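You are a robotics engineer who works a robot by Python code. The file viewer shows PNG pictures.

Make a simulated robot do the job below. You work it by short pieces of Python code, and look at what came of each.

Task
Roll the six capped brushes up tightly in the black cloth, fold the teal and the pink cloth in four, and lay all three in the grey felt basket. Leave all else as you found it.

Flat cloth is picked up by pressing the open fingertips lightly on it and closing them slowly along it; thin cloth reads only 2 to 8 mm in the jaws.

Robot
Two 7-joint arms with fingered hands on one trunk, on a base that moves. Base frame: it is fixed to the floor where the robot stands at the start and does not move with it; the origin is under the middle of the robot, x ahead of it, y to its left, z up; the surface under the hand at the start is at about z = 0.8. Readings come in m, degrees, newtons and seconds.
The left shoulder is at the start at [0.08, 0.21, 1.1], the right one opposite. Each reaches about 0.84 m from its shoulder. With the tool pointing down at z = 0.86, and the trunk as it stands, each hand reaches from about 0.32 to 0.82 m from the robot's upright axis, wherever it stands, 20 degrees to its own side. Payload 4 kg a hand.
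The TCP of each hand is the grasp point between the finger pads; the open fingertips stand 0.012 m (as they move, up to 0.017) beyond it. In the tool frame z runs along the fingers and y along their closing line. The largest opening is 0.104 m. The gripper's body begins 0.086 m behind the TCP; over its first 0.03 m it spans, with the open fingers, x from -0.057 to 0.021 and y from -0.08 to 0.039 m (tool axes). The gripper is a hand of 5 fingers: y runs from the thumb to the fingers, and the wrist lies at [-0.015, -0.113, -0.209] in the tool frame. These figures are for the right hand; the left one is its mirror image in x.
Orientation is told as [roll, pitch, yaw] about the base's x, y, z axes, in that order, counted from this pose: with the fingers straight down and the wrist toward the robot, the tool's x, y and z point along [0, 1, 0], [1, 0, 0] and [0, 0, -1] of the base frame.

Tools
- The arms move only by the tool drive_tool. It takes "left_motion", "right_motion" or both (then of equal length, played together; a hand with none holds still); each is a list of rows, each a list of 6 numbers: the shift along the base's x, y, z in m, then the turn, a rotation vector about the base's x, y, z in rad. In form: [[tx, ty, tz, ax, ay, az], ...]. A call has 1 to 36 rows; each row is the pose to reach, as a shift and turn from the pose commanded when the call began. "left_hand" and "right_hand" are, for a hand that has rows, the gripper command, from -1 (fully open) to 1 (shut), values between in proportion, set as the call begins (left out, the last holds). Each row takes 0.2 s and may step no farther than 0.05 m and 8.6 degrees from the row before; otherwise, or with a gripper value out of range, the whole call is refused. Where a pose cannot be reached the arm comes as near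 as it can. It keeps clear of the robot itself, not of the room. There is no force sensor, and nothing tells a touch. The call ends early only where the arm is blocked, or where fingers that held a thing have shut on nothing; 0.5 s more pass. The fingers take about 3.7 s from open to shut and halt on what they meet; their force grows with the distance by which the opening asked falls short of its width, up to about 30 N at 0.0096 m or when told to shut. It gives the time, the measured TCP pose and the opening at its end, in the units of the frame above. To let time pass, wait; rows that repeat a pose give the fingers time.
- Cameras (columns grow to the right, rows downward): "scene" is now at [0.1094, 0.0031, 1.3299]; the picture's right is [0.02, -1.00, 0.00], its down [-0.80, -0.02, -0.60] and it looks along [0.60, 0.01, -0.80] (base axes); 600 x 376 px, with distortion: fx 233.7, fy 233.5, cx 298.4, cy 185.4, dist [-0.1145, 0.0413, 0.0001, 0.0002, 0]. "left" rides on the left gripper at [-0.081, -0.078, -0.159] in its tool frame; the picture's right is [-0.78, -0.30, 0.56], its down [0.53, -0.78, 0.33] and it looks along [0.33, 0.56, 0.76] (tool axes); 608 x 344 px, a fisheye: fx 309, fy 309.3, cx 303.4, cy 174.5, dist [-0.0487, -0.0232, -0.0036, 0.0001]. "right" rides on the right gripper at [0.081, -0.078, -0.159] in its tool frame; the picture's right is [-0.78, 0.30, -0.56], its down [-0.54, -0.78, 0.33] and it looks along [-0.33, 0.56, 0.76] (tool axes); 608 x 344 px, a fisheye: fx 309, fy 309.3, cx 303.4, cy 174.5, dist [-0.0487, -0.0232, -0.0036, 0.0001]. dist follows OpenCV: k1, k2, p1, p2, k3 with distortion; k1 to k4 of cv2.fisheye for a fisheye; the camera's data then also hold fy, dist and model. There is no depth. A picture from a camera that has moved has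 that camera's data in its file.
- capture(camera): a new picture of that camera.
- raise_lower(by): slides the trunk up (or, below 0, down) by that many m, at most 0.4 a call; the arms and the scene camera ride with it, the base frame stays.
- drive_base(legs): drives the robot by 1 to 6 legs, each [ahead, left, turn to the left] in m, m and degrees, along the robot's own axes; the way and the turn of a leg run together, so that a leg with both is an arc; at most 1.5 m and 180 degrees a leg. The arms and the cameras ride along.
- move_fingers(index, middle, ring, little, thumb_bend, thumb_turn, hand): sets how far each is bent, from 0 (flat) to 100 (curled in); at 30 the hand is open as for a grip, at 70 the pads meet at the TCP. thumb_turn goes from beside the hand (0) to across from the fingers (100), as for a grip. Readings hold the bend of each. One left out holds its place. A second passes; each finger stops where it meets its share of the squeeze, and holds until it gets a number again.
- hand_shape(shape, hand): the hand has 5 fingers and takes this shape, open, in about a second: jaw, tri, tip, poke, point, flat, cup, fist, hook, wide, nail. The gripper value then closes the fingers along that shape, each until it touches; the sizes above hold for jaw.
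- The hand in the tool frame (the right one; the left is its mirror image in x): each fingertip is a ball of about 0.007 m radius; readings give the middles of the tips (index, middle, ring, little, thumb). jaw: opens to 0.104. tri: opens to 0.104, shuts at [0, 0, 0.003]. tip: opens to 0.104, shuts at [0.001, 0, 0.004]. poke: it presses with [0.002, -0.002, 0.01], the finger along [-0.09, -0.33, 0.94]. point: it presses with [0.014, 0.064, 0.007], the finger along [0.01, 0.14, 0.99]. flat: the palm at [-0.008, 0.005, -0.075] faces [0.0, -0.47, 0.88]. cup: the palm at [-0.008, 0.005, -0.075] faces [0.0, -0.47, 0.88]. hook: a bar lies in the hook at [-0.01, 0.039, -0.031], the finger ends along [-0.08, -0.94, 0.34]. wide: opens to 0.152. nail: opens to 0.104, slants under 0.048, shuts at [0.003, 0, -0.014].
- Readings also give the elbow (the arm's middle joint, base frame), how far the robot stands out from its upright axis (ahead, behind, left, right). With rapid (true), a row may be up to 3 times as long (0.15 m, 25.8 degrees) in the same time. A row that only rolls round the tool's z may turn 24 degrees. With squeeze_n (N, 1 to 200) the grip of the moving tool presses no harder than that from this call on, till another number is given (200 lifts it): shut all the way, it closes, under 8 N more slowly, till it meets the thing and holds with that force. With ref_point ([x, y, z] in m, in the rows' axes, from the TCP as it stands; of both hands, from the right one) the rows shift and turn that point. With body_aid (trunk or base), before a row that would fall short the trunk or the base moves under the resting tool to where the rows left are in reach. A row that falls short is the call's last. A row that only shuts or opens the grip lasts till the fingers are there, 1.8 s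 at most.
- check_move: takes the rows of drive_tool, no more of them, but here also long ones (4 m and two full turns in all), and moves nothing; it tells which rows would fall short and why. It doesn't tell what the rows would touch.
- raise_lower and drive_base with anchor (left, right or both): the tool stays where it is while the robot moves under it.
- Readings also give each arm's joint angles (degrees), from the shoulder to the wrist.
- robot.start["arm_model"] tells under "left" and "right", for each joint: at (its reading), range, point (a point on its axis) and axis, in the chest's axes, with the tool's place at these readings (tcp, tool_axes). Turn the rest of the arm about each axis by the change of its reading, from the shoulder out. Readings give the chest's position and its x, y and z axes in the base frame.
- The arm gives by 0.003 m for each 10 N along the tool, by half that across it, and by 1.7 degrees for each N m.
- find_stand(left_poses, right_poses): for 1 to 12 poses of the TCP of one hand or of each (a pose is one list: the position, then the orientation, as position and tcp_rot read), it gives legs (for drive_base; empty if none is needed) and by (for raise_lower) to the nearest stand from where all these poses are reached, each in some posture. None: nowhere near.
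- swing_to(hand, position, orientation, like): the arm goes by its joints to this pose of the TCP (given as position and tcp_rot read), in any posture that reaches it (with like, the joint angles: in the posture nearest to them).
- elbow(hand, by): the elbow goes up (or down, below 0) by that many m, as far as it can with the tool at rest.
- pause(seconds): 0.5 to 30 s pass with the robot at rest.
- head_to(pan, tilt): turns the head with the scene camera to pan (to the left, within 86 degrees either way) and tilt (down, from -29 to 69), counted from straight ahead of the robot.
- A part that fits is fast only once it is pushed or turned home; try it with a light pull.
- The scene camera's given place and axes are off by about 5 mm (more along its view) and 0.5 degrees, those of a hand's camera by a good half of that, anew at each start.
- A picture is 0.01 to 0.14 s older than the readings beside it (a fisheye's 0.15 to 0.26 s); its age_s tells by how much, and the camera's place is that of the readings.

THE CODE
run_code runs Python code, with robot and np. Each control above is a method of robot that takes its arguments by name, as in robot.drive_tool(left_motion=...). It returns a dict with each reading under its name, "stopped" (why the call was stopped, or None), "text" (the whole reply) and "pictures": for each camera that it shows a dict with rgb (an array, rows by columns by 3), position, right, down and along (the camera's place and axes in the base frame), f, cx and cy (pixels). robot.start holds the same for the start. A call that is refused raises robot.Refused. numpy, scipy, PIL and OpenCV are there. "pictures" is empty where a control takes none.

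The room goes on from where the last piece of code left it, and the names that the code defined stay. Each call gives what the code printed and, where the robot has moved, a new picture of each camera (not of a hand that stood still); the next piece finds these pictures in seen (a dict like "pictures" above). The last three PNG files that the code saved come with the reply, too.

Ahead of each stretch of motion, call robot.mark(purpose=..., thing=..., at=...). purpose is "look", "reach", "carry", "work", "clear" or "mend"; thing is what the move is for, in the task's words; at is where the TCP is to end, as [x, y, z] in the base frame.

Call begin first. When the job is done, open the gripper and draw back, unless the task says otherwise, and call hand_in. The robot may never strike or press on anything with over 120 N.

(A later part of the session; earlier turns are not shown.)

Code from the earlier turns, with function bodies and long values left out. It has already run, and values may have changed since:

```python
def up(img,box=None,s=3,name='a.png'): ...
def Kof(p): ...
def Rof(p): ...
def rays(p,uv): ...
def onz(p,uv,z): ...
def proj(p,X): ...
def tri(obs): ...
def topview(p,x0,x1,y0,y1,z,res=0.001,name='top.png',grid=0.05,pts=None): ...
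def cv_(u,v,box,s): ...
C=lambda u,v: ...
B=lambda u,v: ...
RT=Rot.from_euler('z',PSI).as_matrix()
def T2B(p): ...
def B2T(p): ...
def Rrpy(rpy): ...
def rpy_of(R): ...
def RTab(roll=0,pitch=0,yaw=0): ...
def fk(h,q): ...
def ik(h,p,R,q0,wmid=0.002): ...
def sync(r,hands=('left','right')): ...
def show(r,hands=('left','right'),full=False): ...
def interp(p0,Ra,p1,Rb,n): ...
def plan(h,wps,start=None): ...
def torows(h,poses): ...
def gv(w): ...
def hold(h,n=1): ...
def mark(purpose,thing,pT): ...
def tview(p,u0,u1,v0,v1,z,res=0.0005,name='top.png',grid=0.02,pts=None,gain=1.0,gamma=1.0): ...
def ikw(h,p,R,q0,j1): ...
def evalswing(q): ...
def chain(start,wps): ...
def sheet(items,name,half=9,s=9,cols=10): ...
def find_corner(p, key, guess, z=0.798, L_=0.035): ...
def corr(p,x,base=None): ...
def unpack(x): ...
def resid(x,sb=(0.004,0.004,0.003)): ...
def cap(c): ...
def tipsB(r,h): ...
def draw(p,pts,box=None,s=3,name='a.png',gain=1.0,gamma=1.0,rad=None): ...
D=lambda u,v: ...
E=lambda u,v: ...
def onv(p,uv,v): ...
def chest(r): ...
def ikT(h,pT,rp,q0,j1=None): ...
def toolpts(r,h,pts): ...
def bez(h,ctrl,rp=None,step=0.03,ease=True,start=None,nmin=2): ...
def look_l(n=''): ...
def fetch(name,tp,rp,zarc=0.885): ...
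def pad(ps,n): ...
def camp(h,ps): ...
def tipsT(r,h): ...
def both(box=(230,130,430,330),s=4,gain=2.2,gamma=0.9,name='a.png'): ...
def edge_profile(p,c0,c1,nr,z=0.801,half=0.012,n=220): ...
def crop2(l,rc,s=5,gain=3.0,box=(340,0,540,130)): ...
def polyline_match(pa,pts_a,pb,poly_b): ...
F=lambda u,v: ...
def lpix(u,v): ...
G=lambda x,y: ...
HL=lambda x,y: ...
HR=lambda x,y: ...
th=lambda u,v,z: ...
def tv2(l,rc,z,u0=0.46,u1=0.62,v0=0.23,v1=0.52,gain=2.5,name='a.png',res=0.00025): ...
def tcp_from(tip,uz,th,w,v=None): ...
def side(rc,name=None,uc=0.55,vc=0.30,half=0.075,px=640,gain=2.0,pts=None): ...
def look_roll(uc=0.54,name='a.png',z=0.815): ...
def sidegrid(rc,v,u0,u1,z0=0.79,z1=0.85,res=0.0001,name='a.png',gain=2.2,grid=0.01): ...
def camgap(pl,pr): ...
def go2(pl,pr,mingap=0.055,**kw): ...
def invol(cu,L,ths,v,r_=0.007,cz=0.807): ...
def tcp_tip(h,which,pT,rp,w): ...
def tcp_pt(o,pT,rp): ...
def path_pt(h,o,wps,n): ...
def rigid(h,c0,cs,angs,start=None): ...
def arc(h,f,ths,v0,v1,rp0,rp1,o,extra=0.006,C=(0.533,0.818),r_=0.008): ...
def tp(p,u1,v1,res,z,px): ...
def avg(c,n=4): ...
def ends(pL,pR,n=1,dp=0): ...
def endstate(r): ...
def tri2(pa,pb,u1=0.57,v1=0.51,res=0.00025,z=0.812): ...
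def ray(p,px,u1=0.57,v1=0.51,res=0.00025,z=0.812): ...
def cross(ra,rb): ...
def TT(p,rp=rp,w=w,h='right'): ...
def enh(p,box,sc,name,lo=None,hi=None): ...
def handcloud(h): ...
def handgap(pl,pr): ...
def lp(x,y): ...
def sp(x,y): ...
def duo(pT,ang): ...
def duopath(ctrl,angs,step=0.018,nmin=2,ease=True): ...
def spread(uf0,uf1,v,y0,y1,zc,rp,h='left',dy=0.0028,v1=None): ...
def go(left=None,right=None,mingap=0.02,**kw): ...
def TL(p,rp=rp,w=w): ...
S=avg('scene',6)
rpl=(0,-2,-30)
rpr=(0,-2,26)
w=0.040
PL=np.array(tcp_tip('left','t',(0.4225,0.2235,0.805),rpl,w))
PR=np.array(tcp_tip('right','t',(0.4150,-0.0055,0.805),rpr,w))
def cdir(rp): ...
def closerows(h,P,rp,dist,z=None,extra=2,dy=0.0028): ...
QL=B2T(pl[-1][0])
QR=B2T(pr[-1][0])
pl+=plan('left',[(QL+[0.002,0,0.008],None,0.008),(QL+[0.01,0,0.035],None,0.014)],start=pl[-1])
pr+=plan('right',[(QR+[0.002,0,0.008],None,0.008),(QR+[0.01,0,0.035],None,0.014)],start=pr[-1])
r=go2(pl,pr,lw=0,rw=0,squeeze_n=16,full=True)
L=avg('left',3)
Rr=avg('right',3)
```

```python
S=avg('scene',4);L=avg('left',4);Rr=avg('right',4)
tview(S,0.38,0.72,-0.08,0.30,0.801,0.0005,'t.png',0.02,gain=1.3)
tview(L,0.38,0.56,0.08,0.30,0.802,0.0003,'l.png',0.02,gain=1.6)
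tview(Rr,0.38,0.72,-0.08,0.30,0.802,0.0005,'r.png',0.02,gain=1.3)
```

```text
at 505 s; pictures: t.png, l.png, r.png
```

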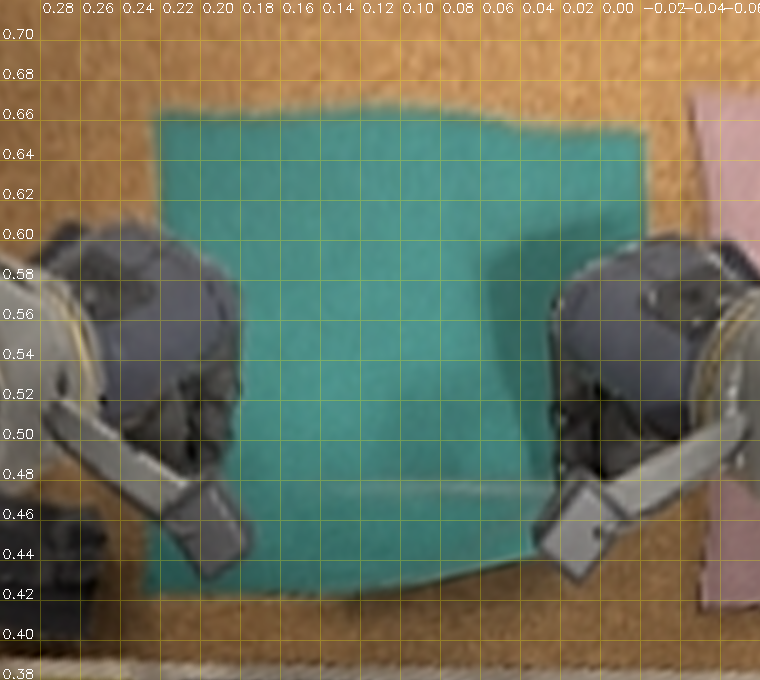

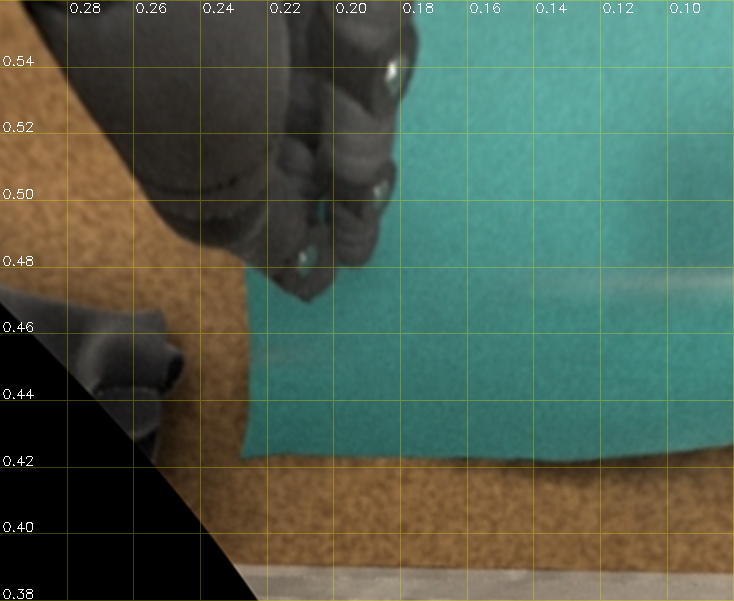

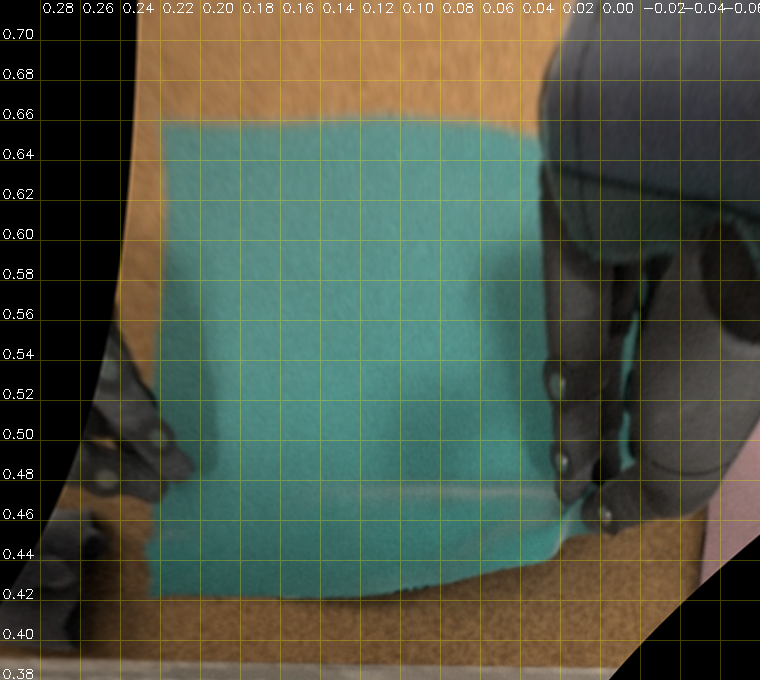

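```python
w=0.048;rpl=(0,-2.5,-30)
PL=np.array(tcp_tip('left','t',(0.4325,0.2175,0.805),rpl,w));PL[2]=0.8098
mark('mend','teal cloth',PL)
pl=plan('left',[(PL+[0,0,0.012],rpl,0.01,7),(PL,None,0.005)])
r=go(left=pl,lw=w,full=True)
L=avg('left',2);side(L,'l0.png',PL[0],PL[1],0.06,600,1.8)
pl=closerows('left',PL,rpl,0.0235,0.8098,extra=2)
r=go(left=pl,lw=0,squeeze_n=16,full=True)
QL=B2T(pl[-1][0])
L=avg('left',3);Rr=avg('right',3)
side(L,'l.png',QL[0],QL[1],0.06,600,1.8);side(Rr,'r.png',QL[0],QL[1],0.06,600,1.5)
```

```text
t 506.9 stopped: None
  left T [0.4592 0.2011 0.812 ] rpy [ -0.1  -2.2 -29.9] w 0.0464 err mm [-0.9 -0.5  2.2] q [50.9, 13.9, -68.2, 111.5, 19.2, -77.0, -6.8] elb [0.12 0.38 0.87]
    tips [[-0.0057, 0.0306, 0.0033], [0.0103, 0.0312, 0.0037], [0.0284, 0.0318, 0.0], [0.0439, 0.0339, -0.0122], [0.0013, -0.0321, 0.0034]] [52.0, 52.0, 52.0, 51.0, 52.0, 100.0]
t 509.6 stopped: None
  left T [0.4794 0.1897 0.8111] rpy [  0.   -2.6 -30. ] w 0.001 err mm [-1.  -0.1  1.3] q [44.3, 19.6, -66.1, 107.3, 20.7, -74.6, -1.6] elb [0.15 0.4  0.88]
    tips [[-0.0079, -0.006, 0.0008], [0.0104, -0.0059, 0.0018], [0.0273, -0.0009, -0.0003], [0.0437, 0.0015, -0.0111], [-0.0001, -0.0155, 0.0005]] [73.0, 73.0, 72.0, 72.0, 59.0, 100.0]
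at 510 s; pictures: scene, left, l0.png, l.png, r.png
```

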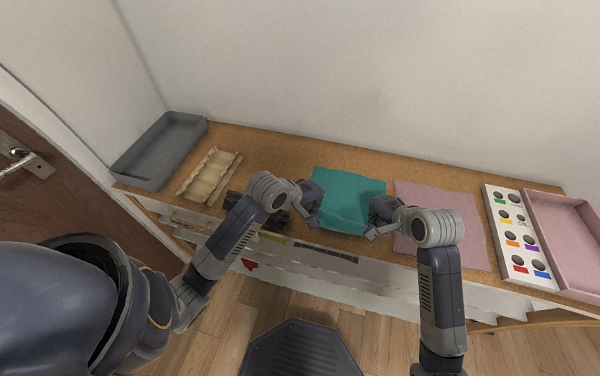

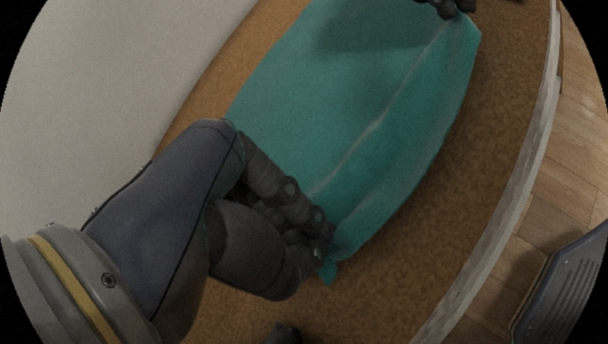

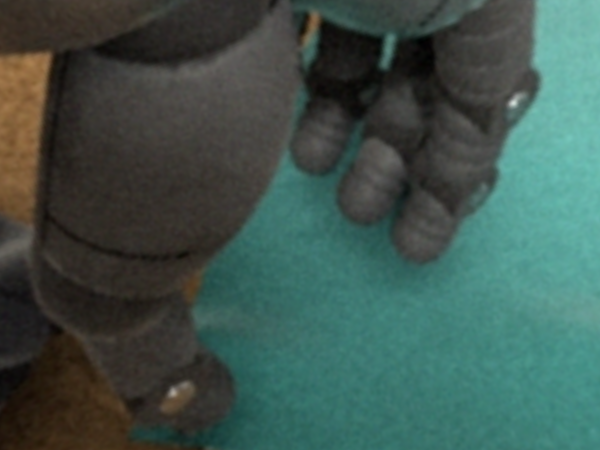

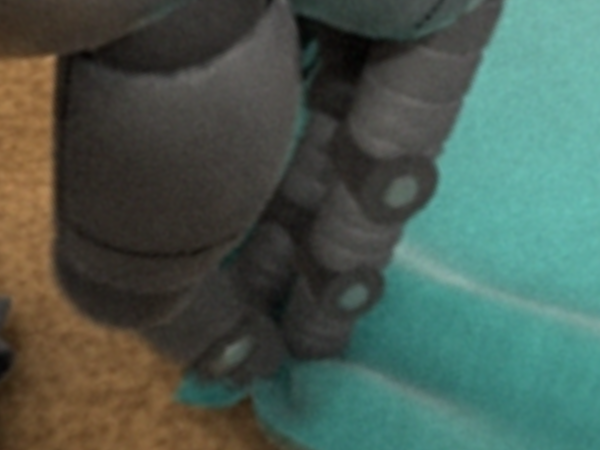

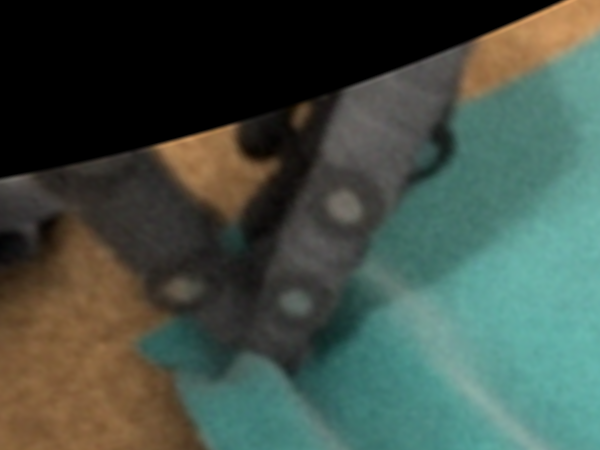

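```python
mark('work','teal cloth',QL+[-0.002,0,0.028])
pl=plan('left',[(QL+[0,0,0.008],None,0.004),(QL+[-0.002,0.002,0.028],None,0.010)])
r=go(left=pl,full=True)
L=avg('left',3);Rr=avg('right',3)
side(L,'l.png',QL[0],QL[1]-0.02,0.08,700,1.8);side(Rr,'r.png',QL[0],0.11,0.13,800,1.5)
```

```text
t 511.4 stopped: None
  left T [0.4781 0.1921 0.8375] rpy [  0.   -2.6 -29.9] w 0.0004 err mm [-0.3  0.2 -0.3] q [42.1, 23.2, -63.9, 110.3, 22.8, -79.0, 1.2] elb [0.16 0.41 0.88]
    tips [[-0.0068, -0.0043, 0.0024], [0.0106, -0.0013, 0.002], [0.0283, 0.0032, -0.0006], [0.0432, 0.0044, -0.0118], [0.0019, -0.0093, -0.0001]] [72.0, 73.0, 71.0, 71.0, 63.0, 100.0]
at 511 s; pictures: scene, left, l.png, r.png
```

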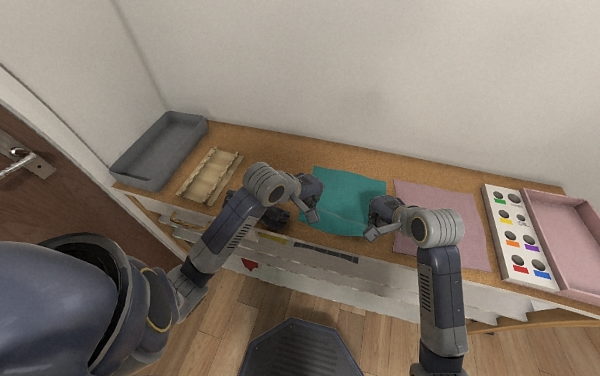

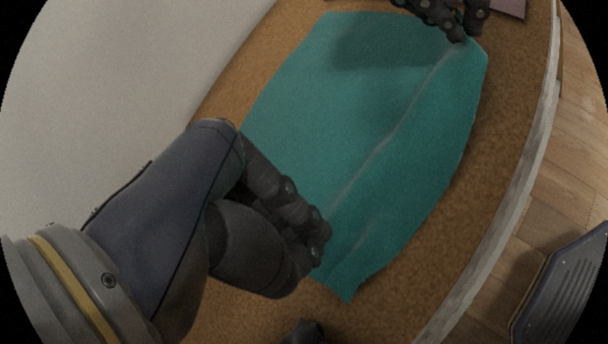

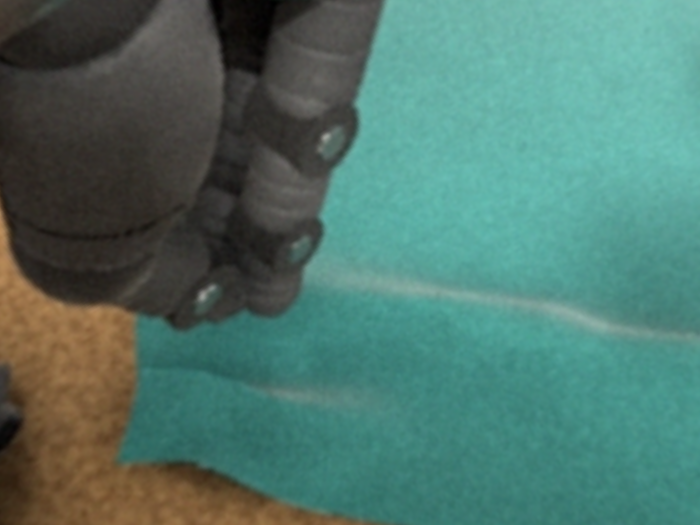

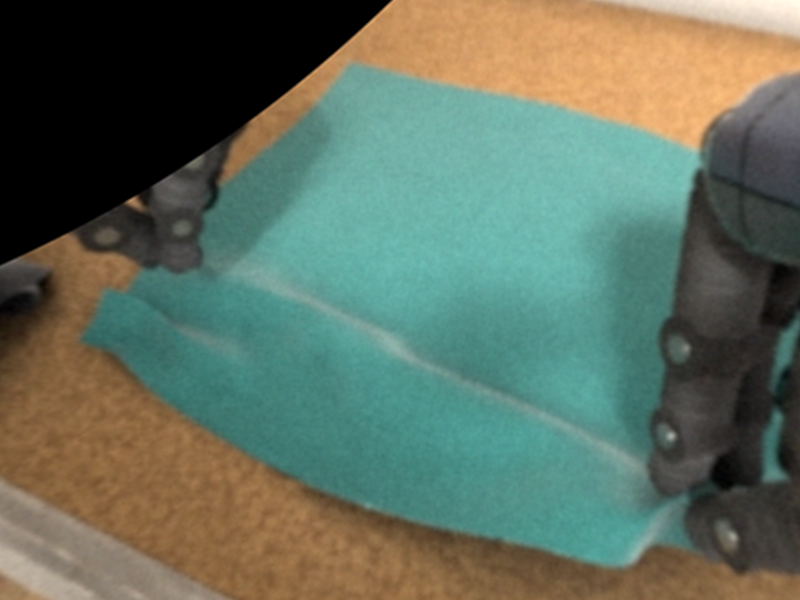

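```python
tview(L,0.38,0.56,0.08,0.30,0.802,0.0003,'l.png',0.02,gain=1.6)
tview(Rr,0.38,0.56,0.08,0.30,0.802,0.0003,'r.png',0.02,gain=1.3)
S=avg('scene',4);tview(S,0.38,0.72,-0.08,0.30,0.801,0.0005,'t.png',0.02,gain=1.3)
```

```text
at 511 s; pictures: l.png, r.png, t.png
```

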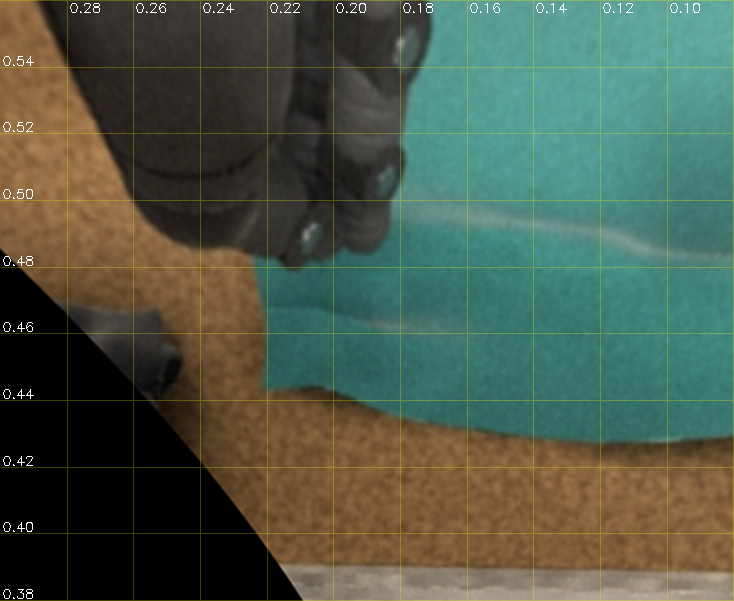

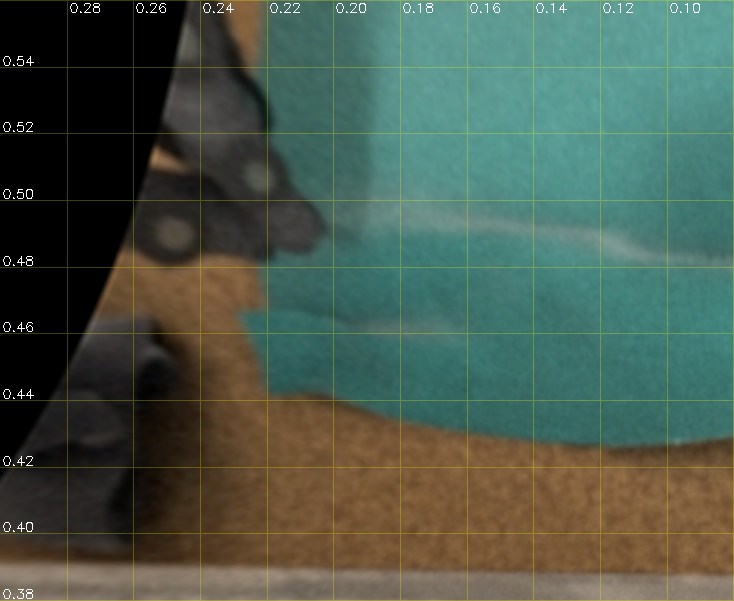

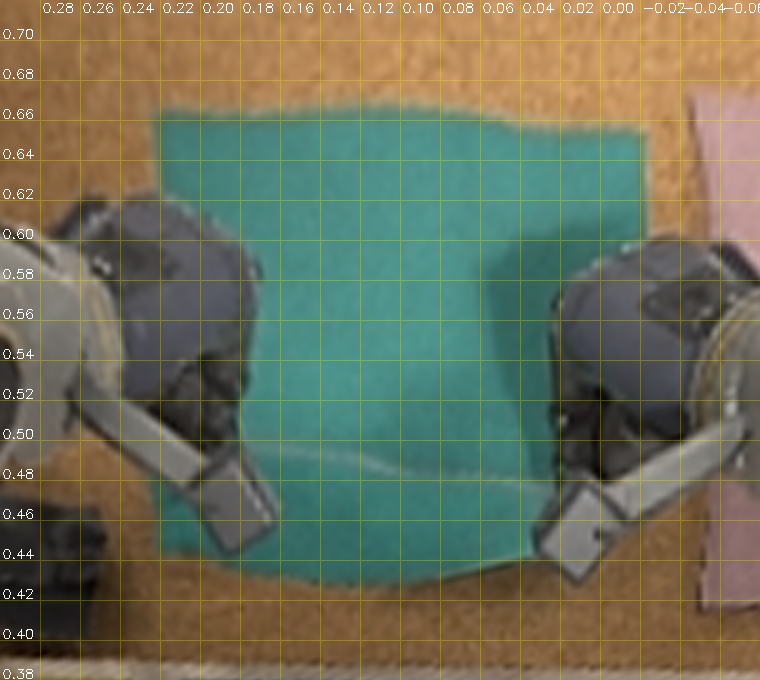

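```python
w=0.032;rpl=(0,-0.8,-12)
PL=np.array(tcp_tip('left','t',(0.4465,0.2095,0.805),rpl,w));PL[2]=0.8092
print(PL)
mark('mend','teal cloth',PL)
pl=plan('left',[(PL+[0,0,0.018],rpl,0.01,5),(PL,None,0.006)])
r=go2(pl,hold('right'),lw=w,full=True) if False else go(left=pl,lw=w,full=True)
L=avg('left',2);side(L,'l0.png',PL[0],PL[1],0.06,600,1.8)
pl=closerows('left',PL,rpl,0.002,0.8092,extra=7)
r=go(left=pl,lw=0,squeeze_n=16,full=True)
QL=B2T(pl[-1][0])
L=avg('left',3);Rr=avg('right',3)
side(L,'l.png',QL[0],QL[1],0.06,600,1.8);side(Rr,'r.png',QL[0],QL[1],0.06,600,1.5)
```

```text
[0.4699 0.2045 0.8092]
t 513.4 stopped: None
  left T [0.4693 0.2039 0.8118] rpy [ -0.2  -0.8 -11.9] w 0.0307 err mm [-0.6 -0.6  2.6] q [42.0, 15.2, -66.4, 110.9, 4.5, -80.0, 16.7] elb [0.14 0.38 0.87]
    tips [[-0.0067, 0.0235, 0.0047], [0.0107, 0.0228, 0.004], [0.0283, 0.023, 0.0001], [0.0434, 0.0258, -0.0114], [-0.0004, -0.0233, 0.0035]] [57.0, 58.0, 58.0, 58.0, 58.0, 100.0]
t 515.4 stopped: None
  left T [0.4702 0.2042 0.8109] rpy [ -0.2  -0.6 -12. ] w 0.0 err mm [-1.7  0.1  1.7] q [41.8, 15.6, -66.3, 110.5, 4.8, -80.0, 16.8] elb [0.14 0.38 0.87]
    tips [[-0.0066, -0.0011, 0.0027], [0.0109, -0.0029, 0.001], [0.0278, -0.0004, 0.0003], [0.0425, 0.002, -0.0121], [-0.0003, -0.0127, 0.0018]] [71.0, 73.0, 72.0, 72.0, 65.0, 100.0]
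at 515 s; pictures: scene, left, l0.png, l.png, r.png
```

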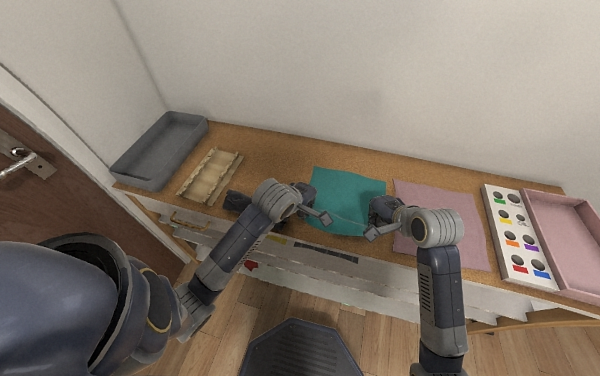

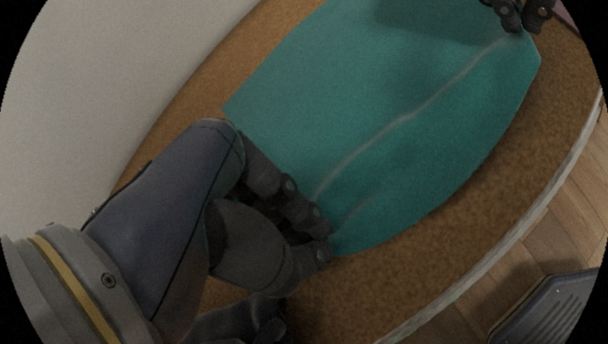

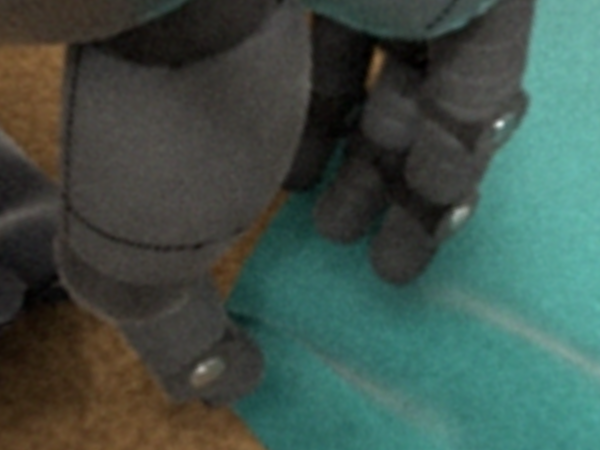

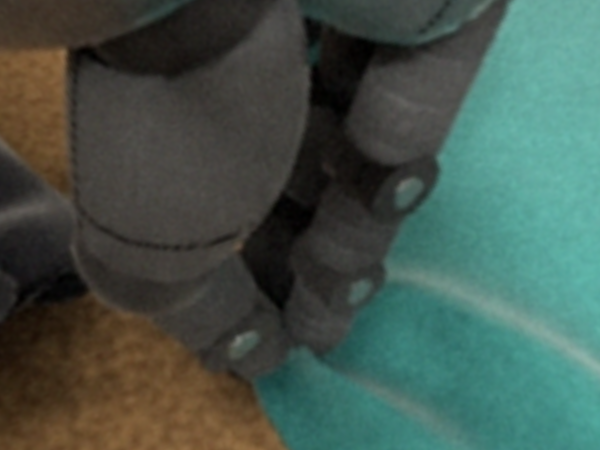

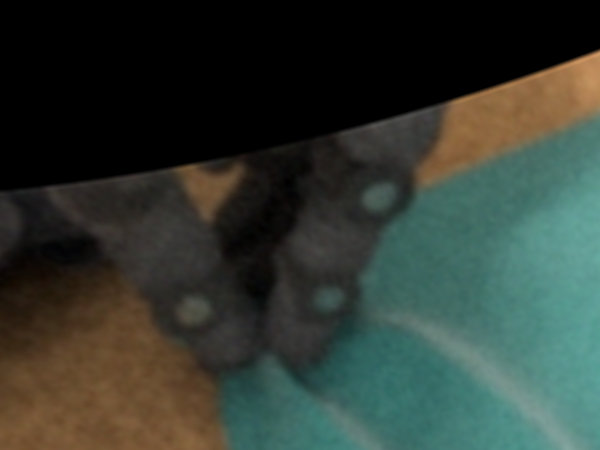

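```python
pl=plan('left',[(QL+[0,0,0.006],None,0.003),(QL+[0.0,0.0,0.024],None,0.009)])
r=go(left=pl,full=True)
L=avg('left',3);Rr=avg('right',3)
side(L,'l.png',QL[0],QL[1]-0.02,0.08,700,1.8);side(Rr,'r.png',QL[0],0.11,0.13,800,1.5)
tview(L,0.38,0.56,0.08,0.30,0.802,0.0003,'t.png',0.02,gain=1.6)
```

```text
t 516.6 stopped: None
  left T [0.4714 0.2037 0.8338] rpy [ -0.1  -0.7 -12. ] w 0.0 err mm [-0.5 -0.4  0.6] q [38.5, 19.8, -64.2, 112.8, 7.1, -84.4, 19.5] elb [0.16 0.39 0.88]
    tips [[-0.0067, -0.0004, 0.0029], [0.0098, -0.0029, 0.0037], [0.0278, -0.0004, 0.0003], [0.0425, 0.002, -0.0121], [0.0003, -0.0119, 0.0033]] [71.0, 72.0, 72.0, 72.0, 66.0, 100.0]
at 517 s; pictures: scene, left, l.png, r.png, t.png
```

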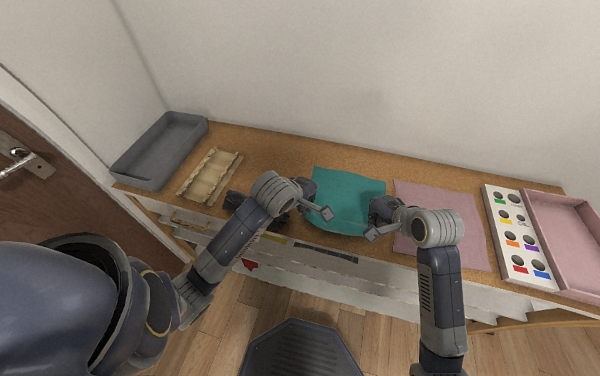

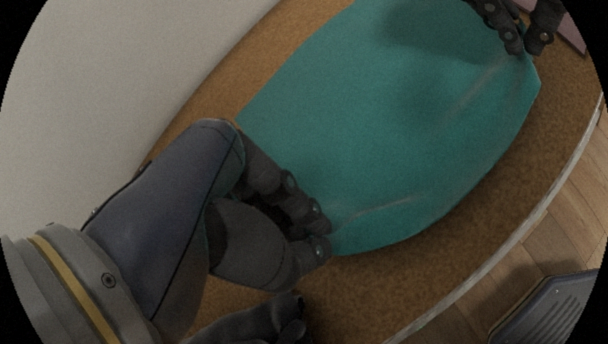

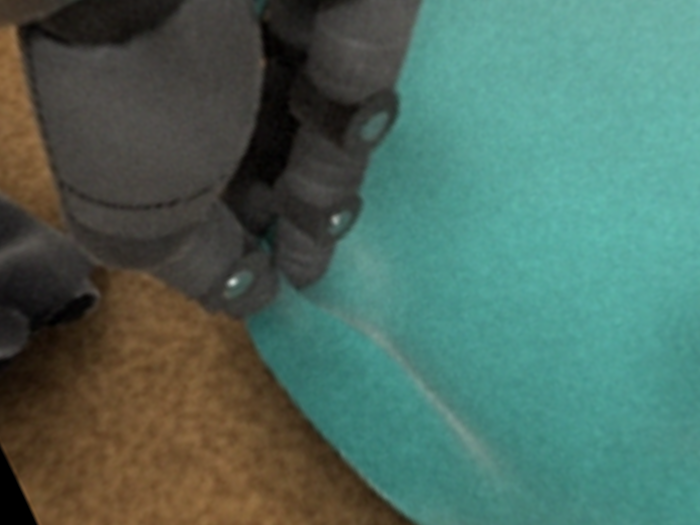

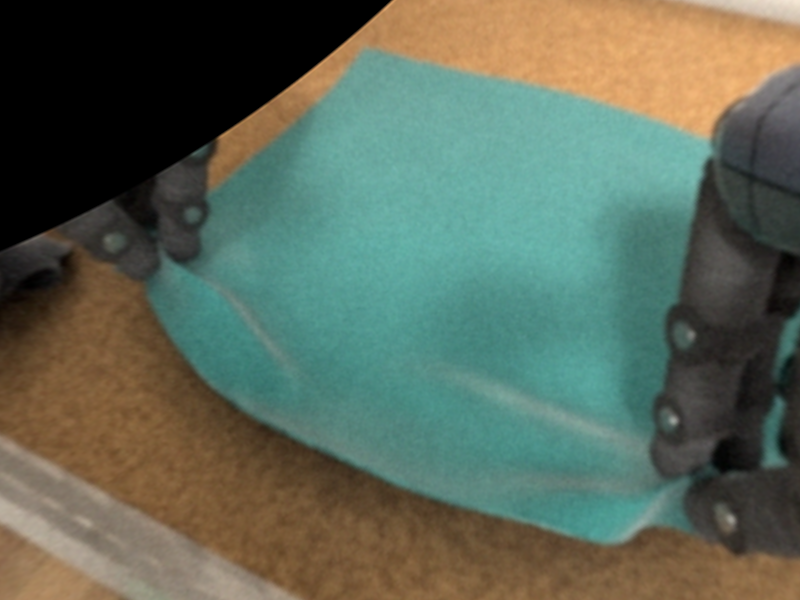

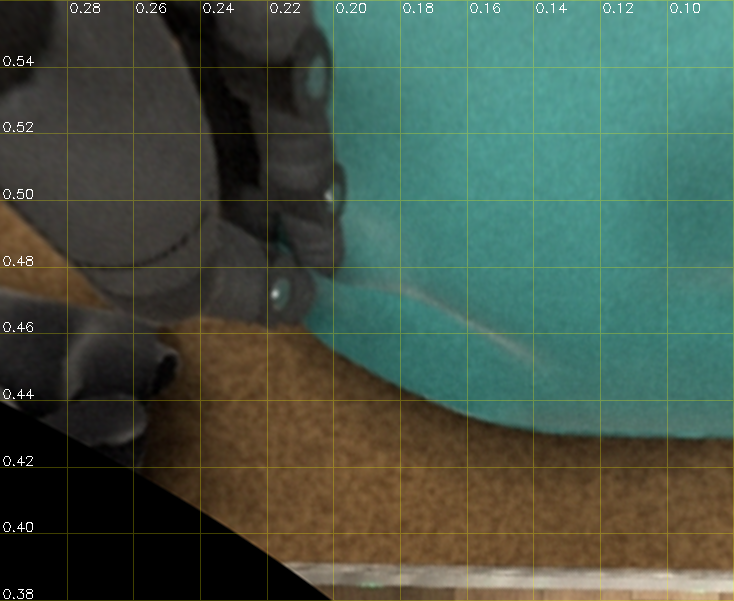

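```python
oL=(0.005,-0.007,0.002);oR=(0.004,-0.010,0.002)
rpl=(-6,25,-4);rpr=(6,25,8)
EL=np.array(tcp_pt(oL,(0.565,0.212,0.880),rpl));ER=np.array(tcp_pt(oR,(0.552,0.007,0.877),rpr))
pl=bez('left',[(0.495,0.205,0.872),(0.535,0.206,0.886),EL],rpl,0.018,nmin=9)
pr=bez('right',[(0.485,0.014,0.870),(0.525,0.010,0.883),ER],rpr,0.018,nmin=9)
mark('work','teal cloth',EL)
print(handgap(pl,pr).round(3))
r=go2(pl,pr)
L=avg('left',3);Rr=avg('right',3);S=avg('scene',3)
draw(S,None,(270,120,440,280),5,'t.png',1.3);side(L,'l.png',0.55,0.11,0.15,800,1.6);side(Rr,'r.png',0.55,0.11,0.15,800,1.4)
```

```text
[0.041 0.038 0.034 0.031 0.028 0.027 0.026 0.027 0.027]
cam gap 0.075 9 9 every row is in reach
t 518.9 stopped: None
  left T [0.572 0.206 0.88 ] rpy [-6.  25.  -3.9] w 0.0 err mm [-0.  -0.7  0.7] q [13.5, 56.9, -42.9, 70.1, 37.2, -99.9, 28.9] elb [0.33 0.39 0.98]
  right T [0.5625 0.0043 0.8751] rpy [ 5.8 25.   7.8] w 0.0 err mm [0.3 0.  0.9] q [8.1, 50.3, -27.9, 73.3, 25.4, -104.8, 18.6] elb [ 0.31 -0.14  0.96]
at 519 s; pictures: scene, right, left, t.png, l.png, r.png
```

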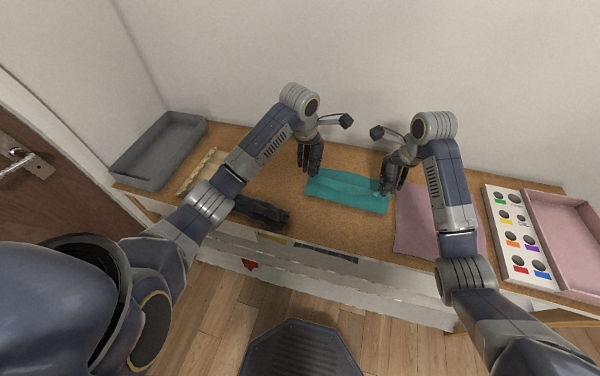

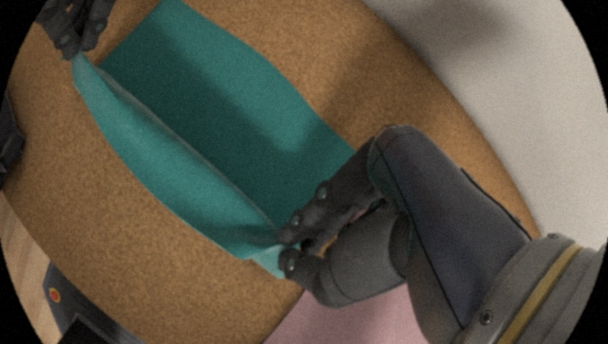

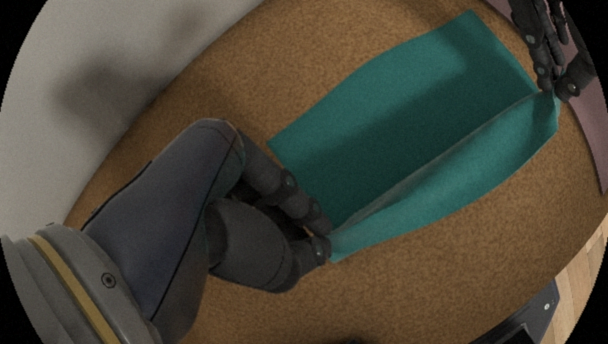

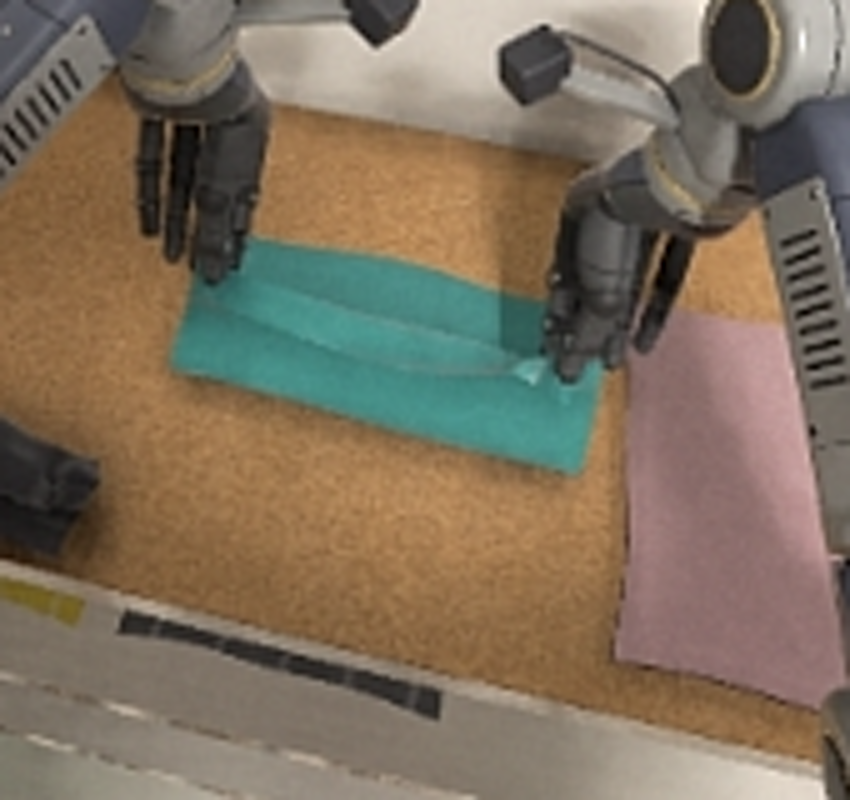

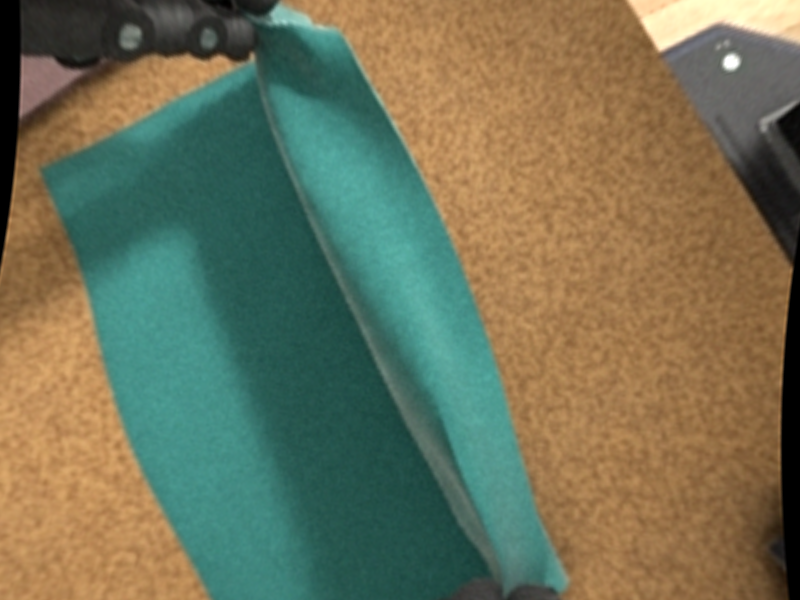

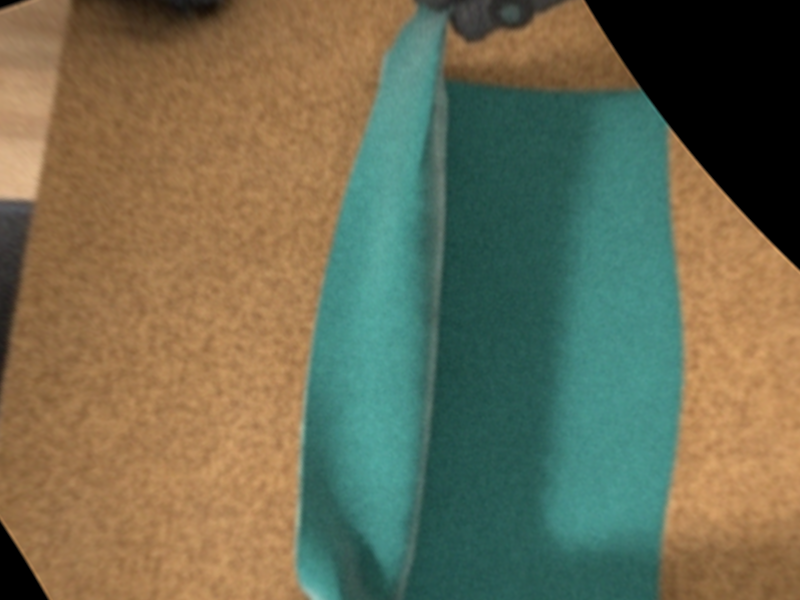

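```python
tview(L,0.46,0.72,-0.08,0.30,0.801,0.0005,'l.png',0.02,gain=1.6)
tview(Rr,0.46,0.72,-0.08,0.30,0.801,0.0005,'r.png',0.02,gain=1.3)
tview(S,0.46,0.72,-0.08,0.30,0.801,0.0005,'t.png',0.02,gain=1.3)
for pit in (30,35,40,45):
    rpl=(-6,pit,2);rpr=(6,pit,-2)
    EL=np.array(tcp_pt(oL,(0.632,0.214,0.822),rpl));ER=np.array(tcp_pt(oR,(0.619,-0.003,0.822),rpr))
    pl=bez('left',[(0.61,0.208,0.865),EL],rpl,0.018,nmin=7);pr=bez('right',[(0.60,0.0,0.862),ER],rpr,0.018,nmin=7)
    c=robot.check_move(left_motion=torows('left',pl),right_motion=torows('right',pr));print(pit,c['text'][:300],camgap(pl,pr),handgap(pl,pr).min())
```

```text
30 every row is in reach
left fingertips at the last pose, as now bent (base frame): [[0.658, 0.122, 0.819], [0.657, 0.138, 0.818], [0.661, 0.156, 0.818], [0.669, 0.172, 0.826], [0.648, 0.128, 0.824]]
right fingertips at the last pose, as now bent (base frame): [[0.62, -0.077, 0.819], [0.617, -0.095, 0 0.07776812609079223 0.02810299485624184
35 every row is in reach
left fingertips at the last pose, as now bent (base frame): [[0.658, 0.122, 0.818], [0.657, 0.138, 0.818], [0.661, 0.156, 0.818], [0.67, 0.172, 0.825], [0.648, 0.128, 0.825]]
right fingertips at the last pose, as now bent (base frame): [[0.62, -0.077, 0.819], [0.616, -0.095, 0. 0.07769053825787342 0.02801522072010134
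40 every row is in reach
left fingertips at the last pose, as now bent (base frame): [[0.658, 0.122, 0.818], [0.656, 0.138, 0.818], [0.66, 0.156, 0.817], [0.67, 0.172, 0.824], [0.649, 0.128, 0.825]]
right fingertips at the last pose, as now bent (base frame): [[0.619, -0.077, 0.818], [0.616, -0.095, 0. 0.07761263834596134 0.027927433542035345
45 left hand would fall short: row 6, 7 (row 6: joint 4 at its end (1 is at the shoulder); short by 0.006 m and 1.0 degrees; no clear posture reaches the last pose from here; it does with the base 0.1 m ahead and 0.0 to the left; it does with the tool turned by [15.0, -22.0, -13.0] degrees about the ba 0.07753434155936452 0.027839540730673493
at 519 s; pictures: scene, l.png, r.png, t.png
```

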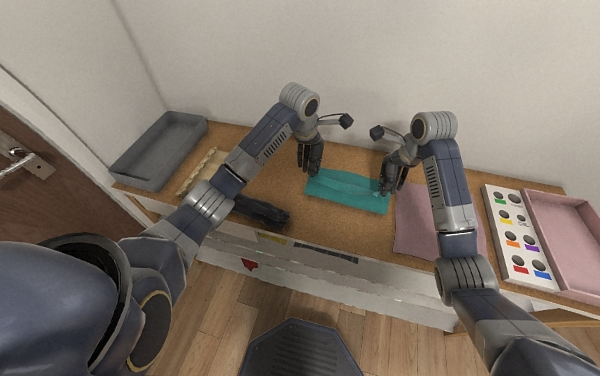

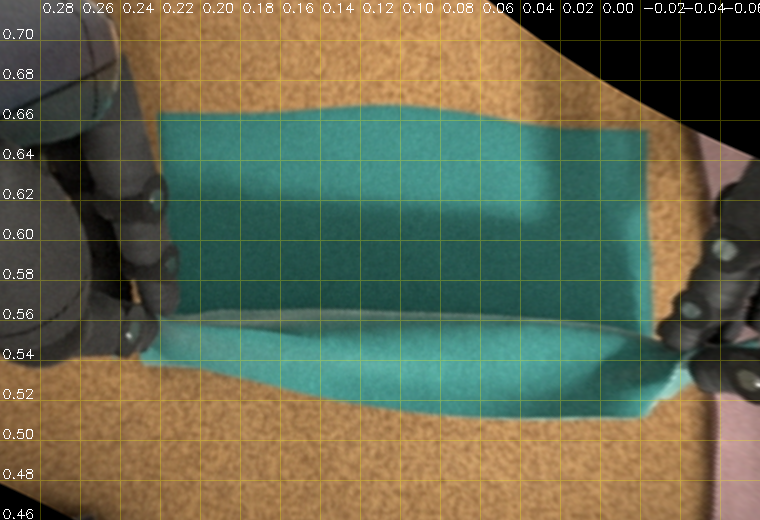

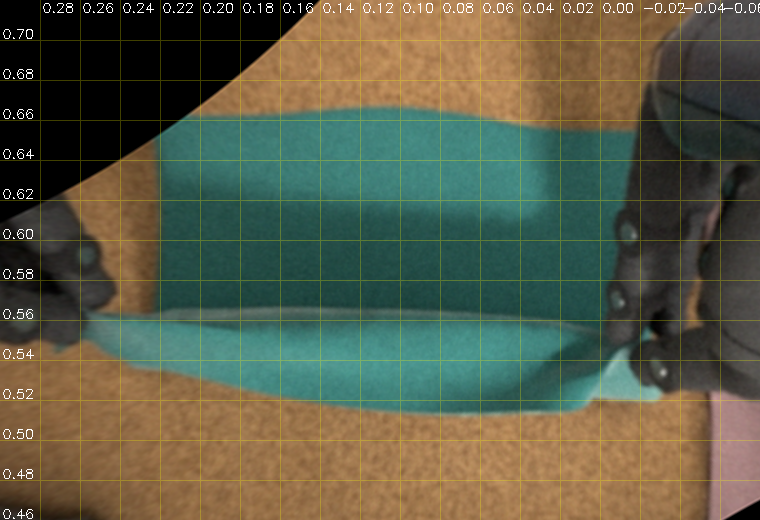

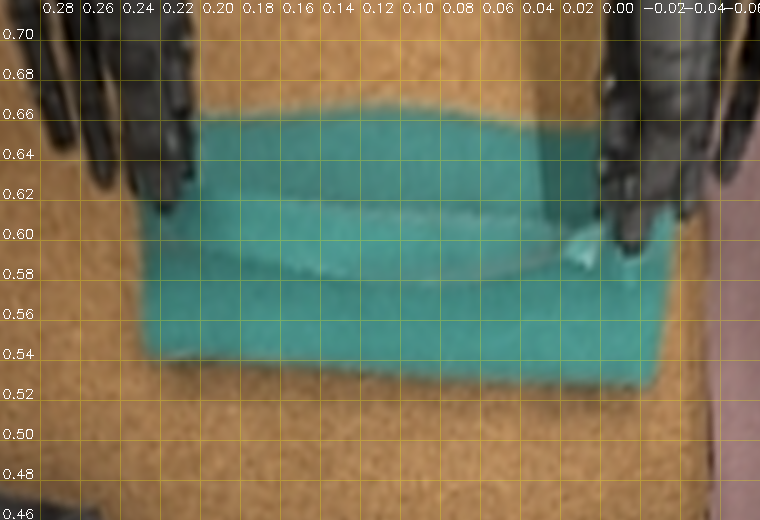

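```python
rpl=(-6,38,2);rpr=(6,38,-2)
EL=np.array(tcp_pt(oL,(0.633,0.214,0.823),rpl));ER=np.array(tcp_pt(oR,(0.619,-0.002,0.823),rpr))
pl=bez('left',[(0.615,0.208,0.862),EL],rpl,0.018,nmin=7);pr=bez('right',[(0.603,0.0,0.858),ER],rpr,0.018,nmin=7)
mark('work','teal cloth',EL)
r=go2(pl,pr)
L=avg('left',3);Rr=avg('right',3);S=avg('scene',3)
draw(S,None,(270,120,440,280),5,'t.png',1.3)
tview(L,0.48,0.72,-0.08,0.30,0.81,0.0005,'l.png',0.02,gain=1.6)
tview(Rr,0.48,0.72,-0.08,0.30,0.81,0.0005,'r.png',0.02,gain=1.3)
```

```text
cam gap 0.078 7 7 every row is in reach
t 520.9 stopped: None
  left T [0.6412 0.2072 0.8204] rpy [-6.4 38.1  1.5] w 0.0 err mm [ 1.  -2.2 -0.3] q [-3.8, 75.1, -38.0, 11.8, 41.8, -84.1, 15.5] elb [0.38 0.31 1.07]
  right T [ 0.6286 -0.0051  0.8177] rpy [ 6.2 37.9 -1.9] w 0.0 err mm [ 0.9  1.3 -0.4] q [-0.1, 67.1, -24.1, 26.3, 27.1, -90.7, 16.7] elb [ 0.37 -0.11  1.03]
at 521 s; pictures: scene, right, left, t.png, l.png, r.png
```

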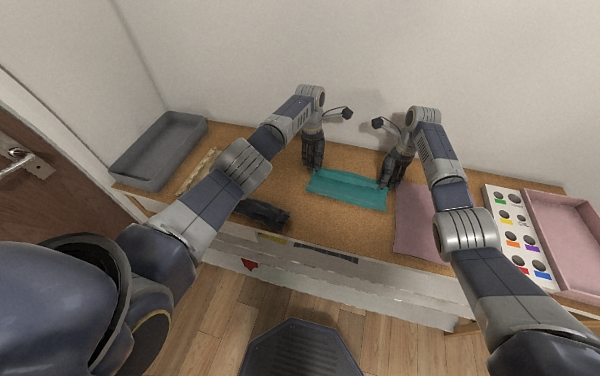

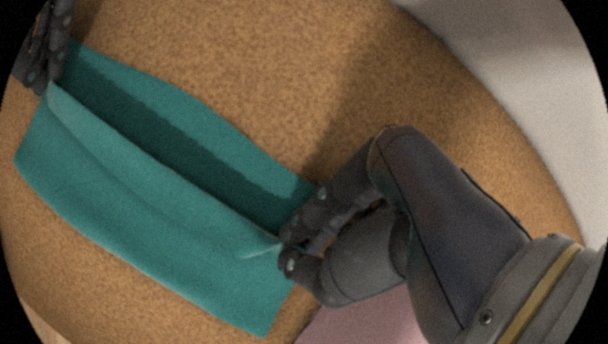

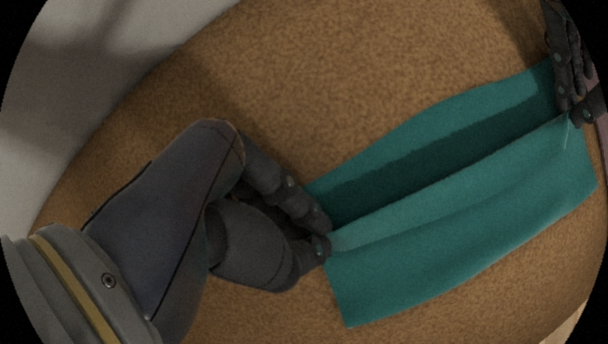

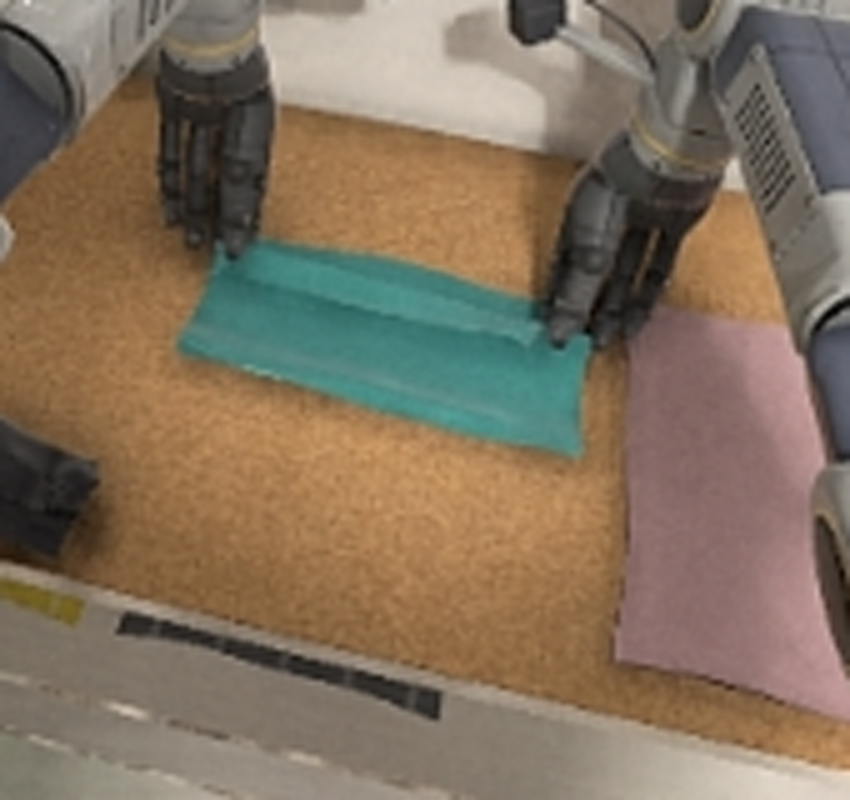

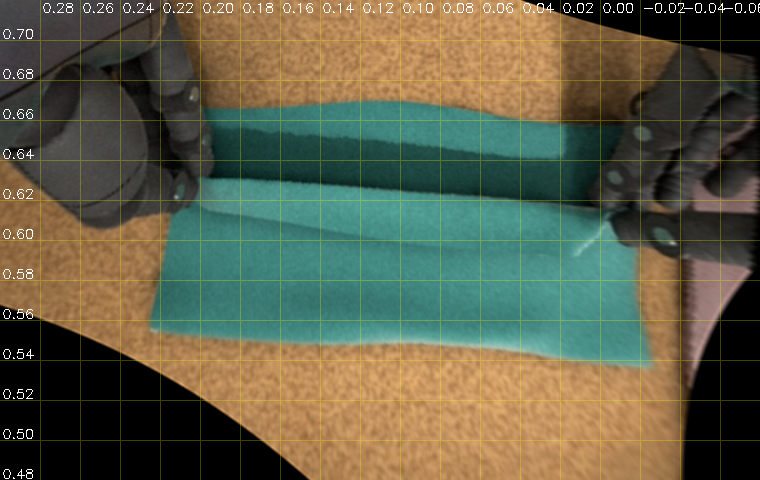

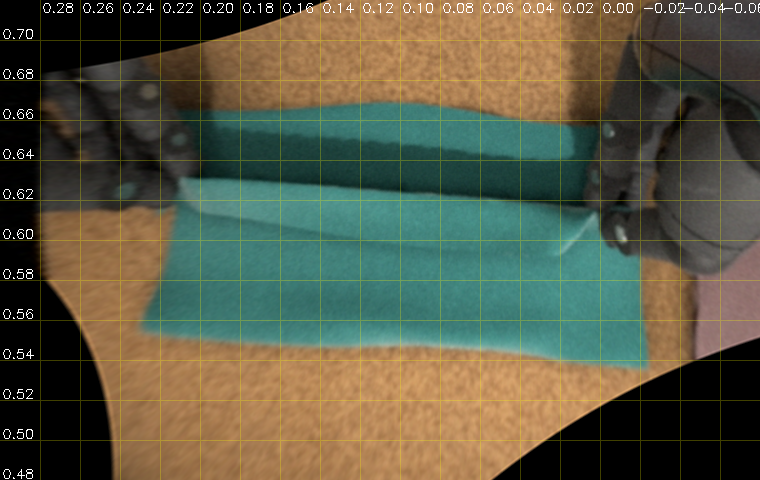

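```python
rpl=(-9,36,2);rpr=(9,36,-2)
EL=np.array(tcp_pt(oL,(0.617,0.209,0.855),rpl));ER=np.array(tcp_pt(oR,(0.604,0.003,0.855),rpr))
pl=bez('left',[(0.637,0.207,0.842),EL],rpl,0.018,nmin=3);pr=bez('right',[(0.625,-0.002,0.84),ER],rpr,0.018,nmin=3)
mark('work','teal cloth',EL)
r=go2(pl,pr)
L=avg('left',2);Rr=avg('right',2);S=avg('scene',3)
draw(S,None,(270,120,440,280),5,'t.png',1.3)
tview(L,0.48,0.72,-0.08,0.30,0.85,0.0005,'l.png',0.02,gain=1.6)
tview(Rr,0.48,0.72,-0.08,0.30,0.85,0.0005,'r.png',0.02,gain=1.3)
```

```text
cam gap 0.094 3 3 every row is in reach
t 522.6 stopped: None
  left T [0.6238 0.2039 0.8533] rpy [-9.  36.   1.8] w 0.0 err mm [-0.7 -0.8  0.2] q [3.4, 68.3, -37.5, 35.0, 41.0, -93.1, 24.4] elb [0.37 0.35 1.03]
  right T [ 0.6118 -0.0014  0.8504] rpy [ 9.1 35.9 -1.8] w 0.0 err mm [-1.   0.2  0.2] q [3.2, 61.9, -23.0, 43.0, 27.3, -98.6, 21.5] elb [ 0.35 -0.12  1.  ]
at 523 s; pictures: scene, right, left, t.png, l.png, r.png
```

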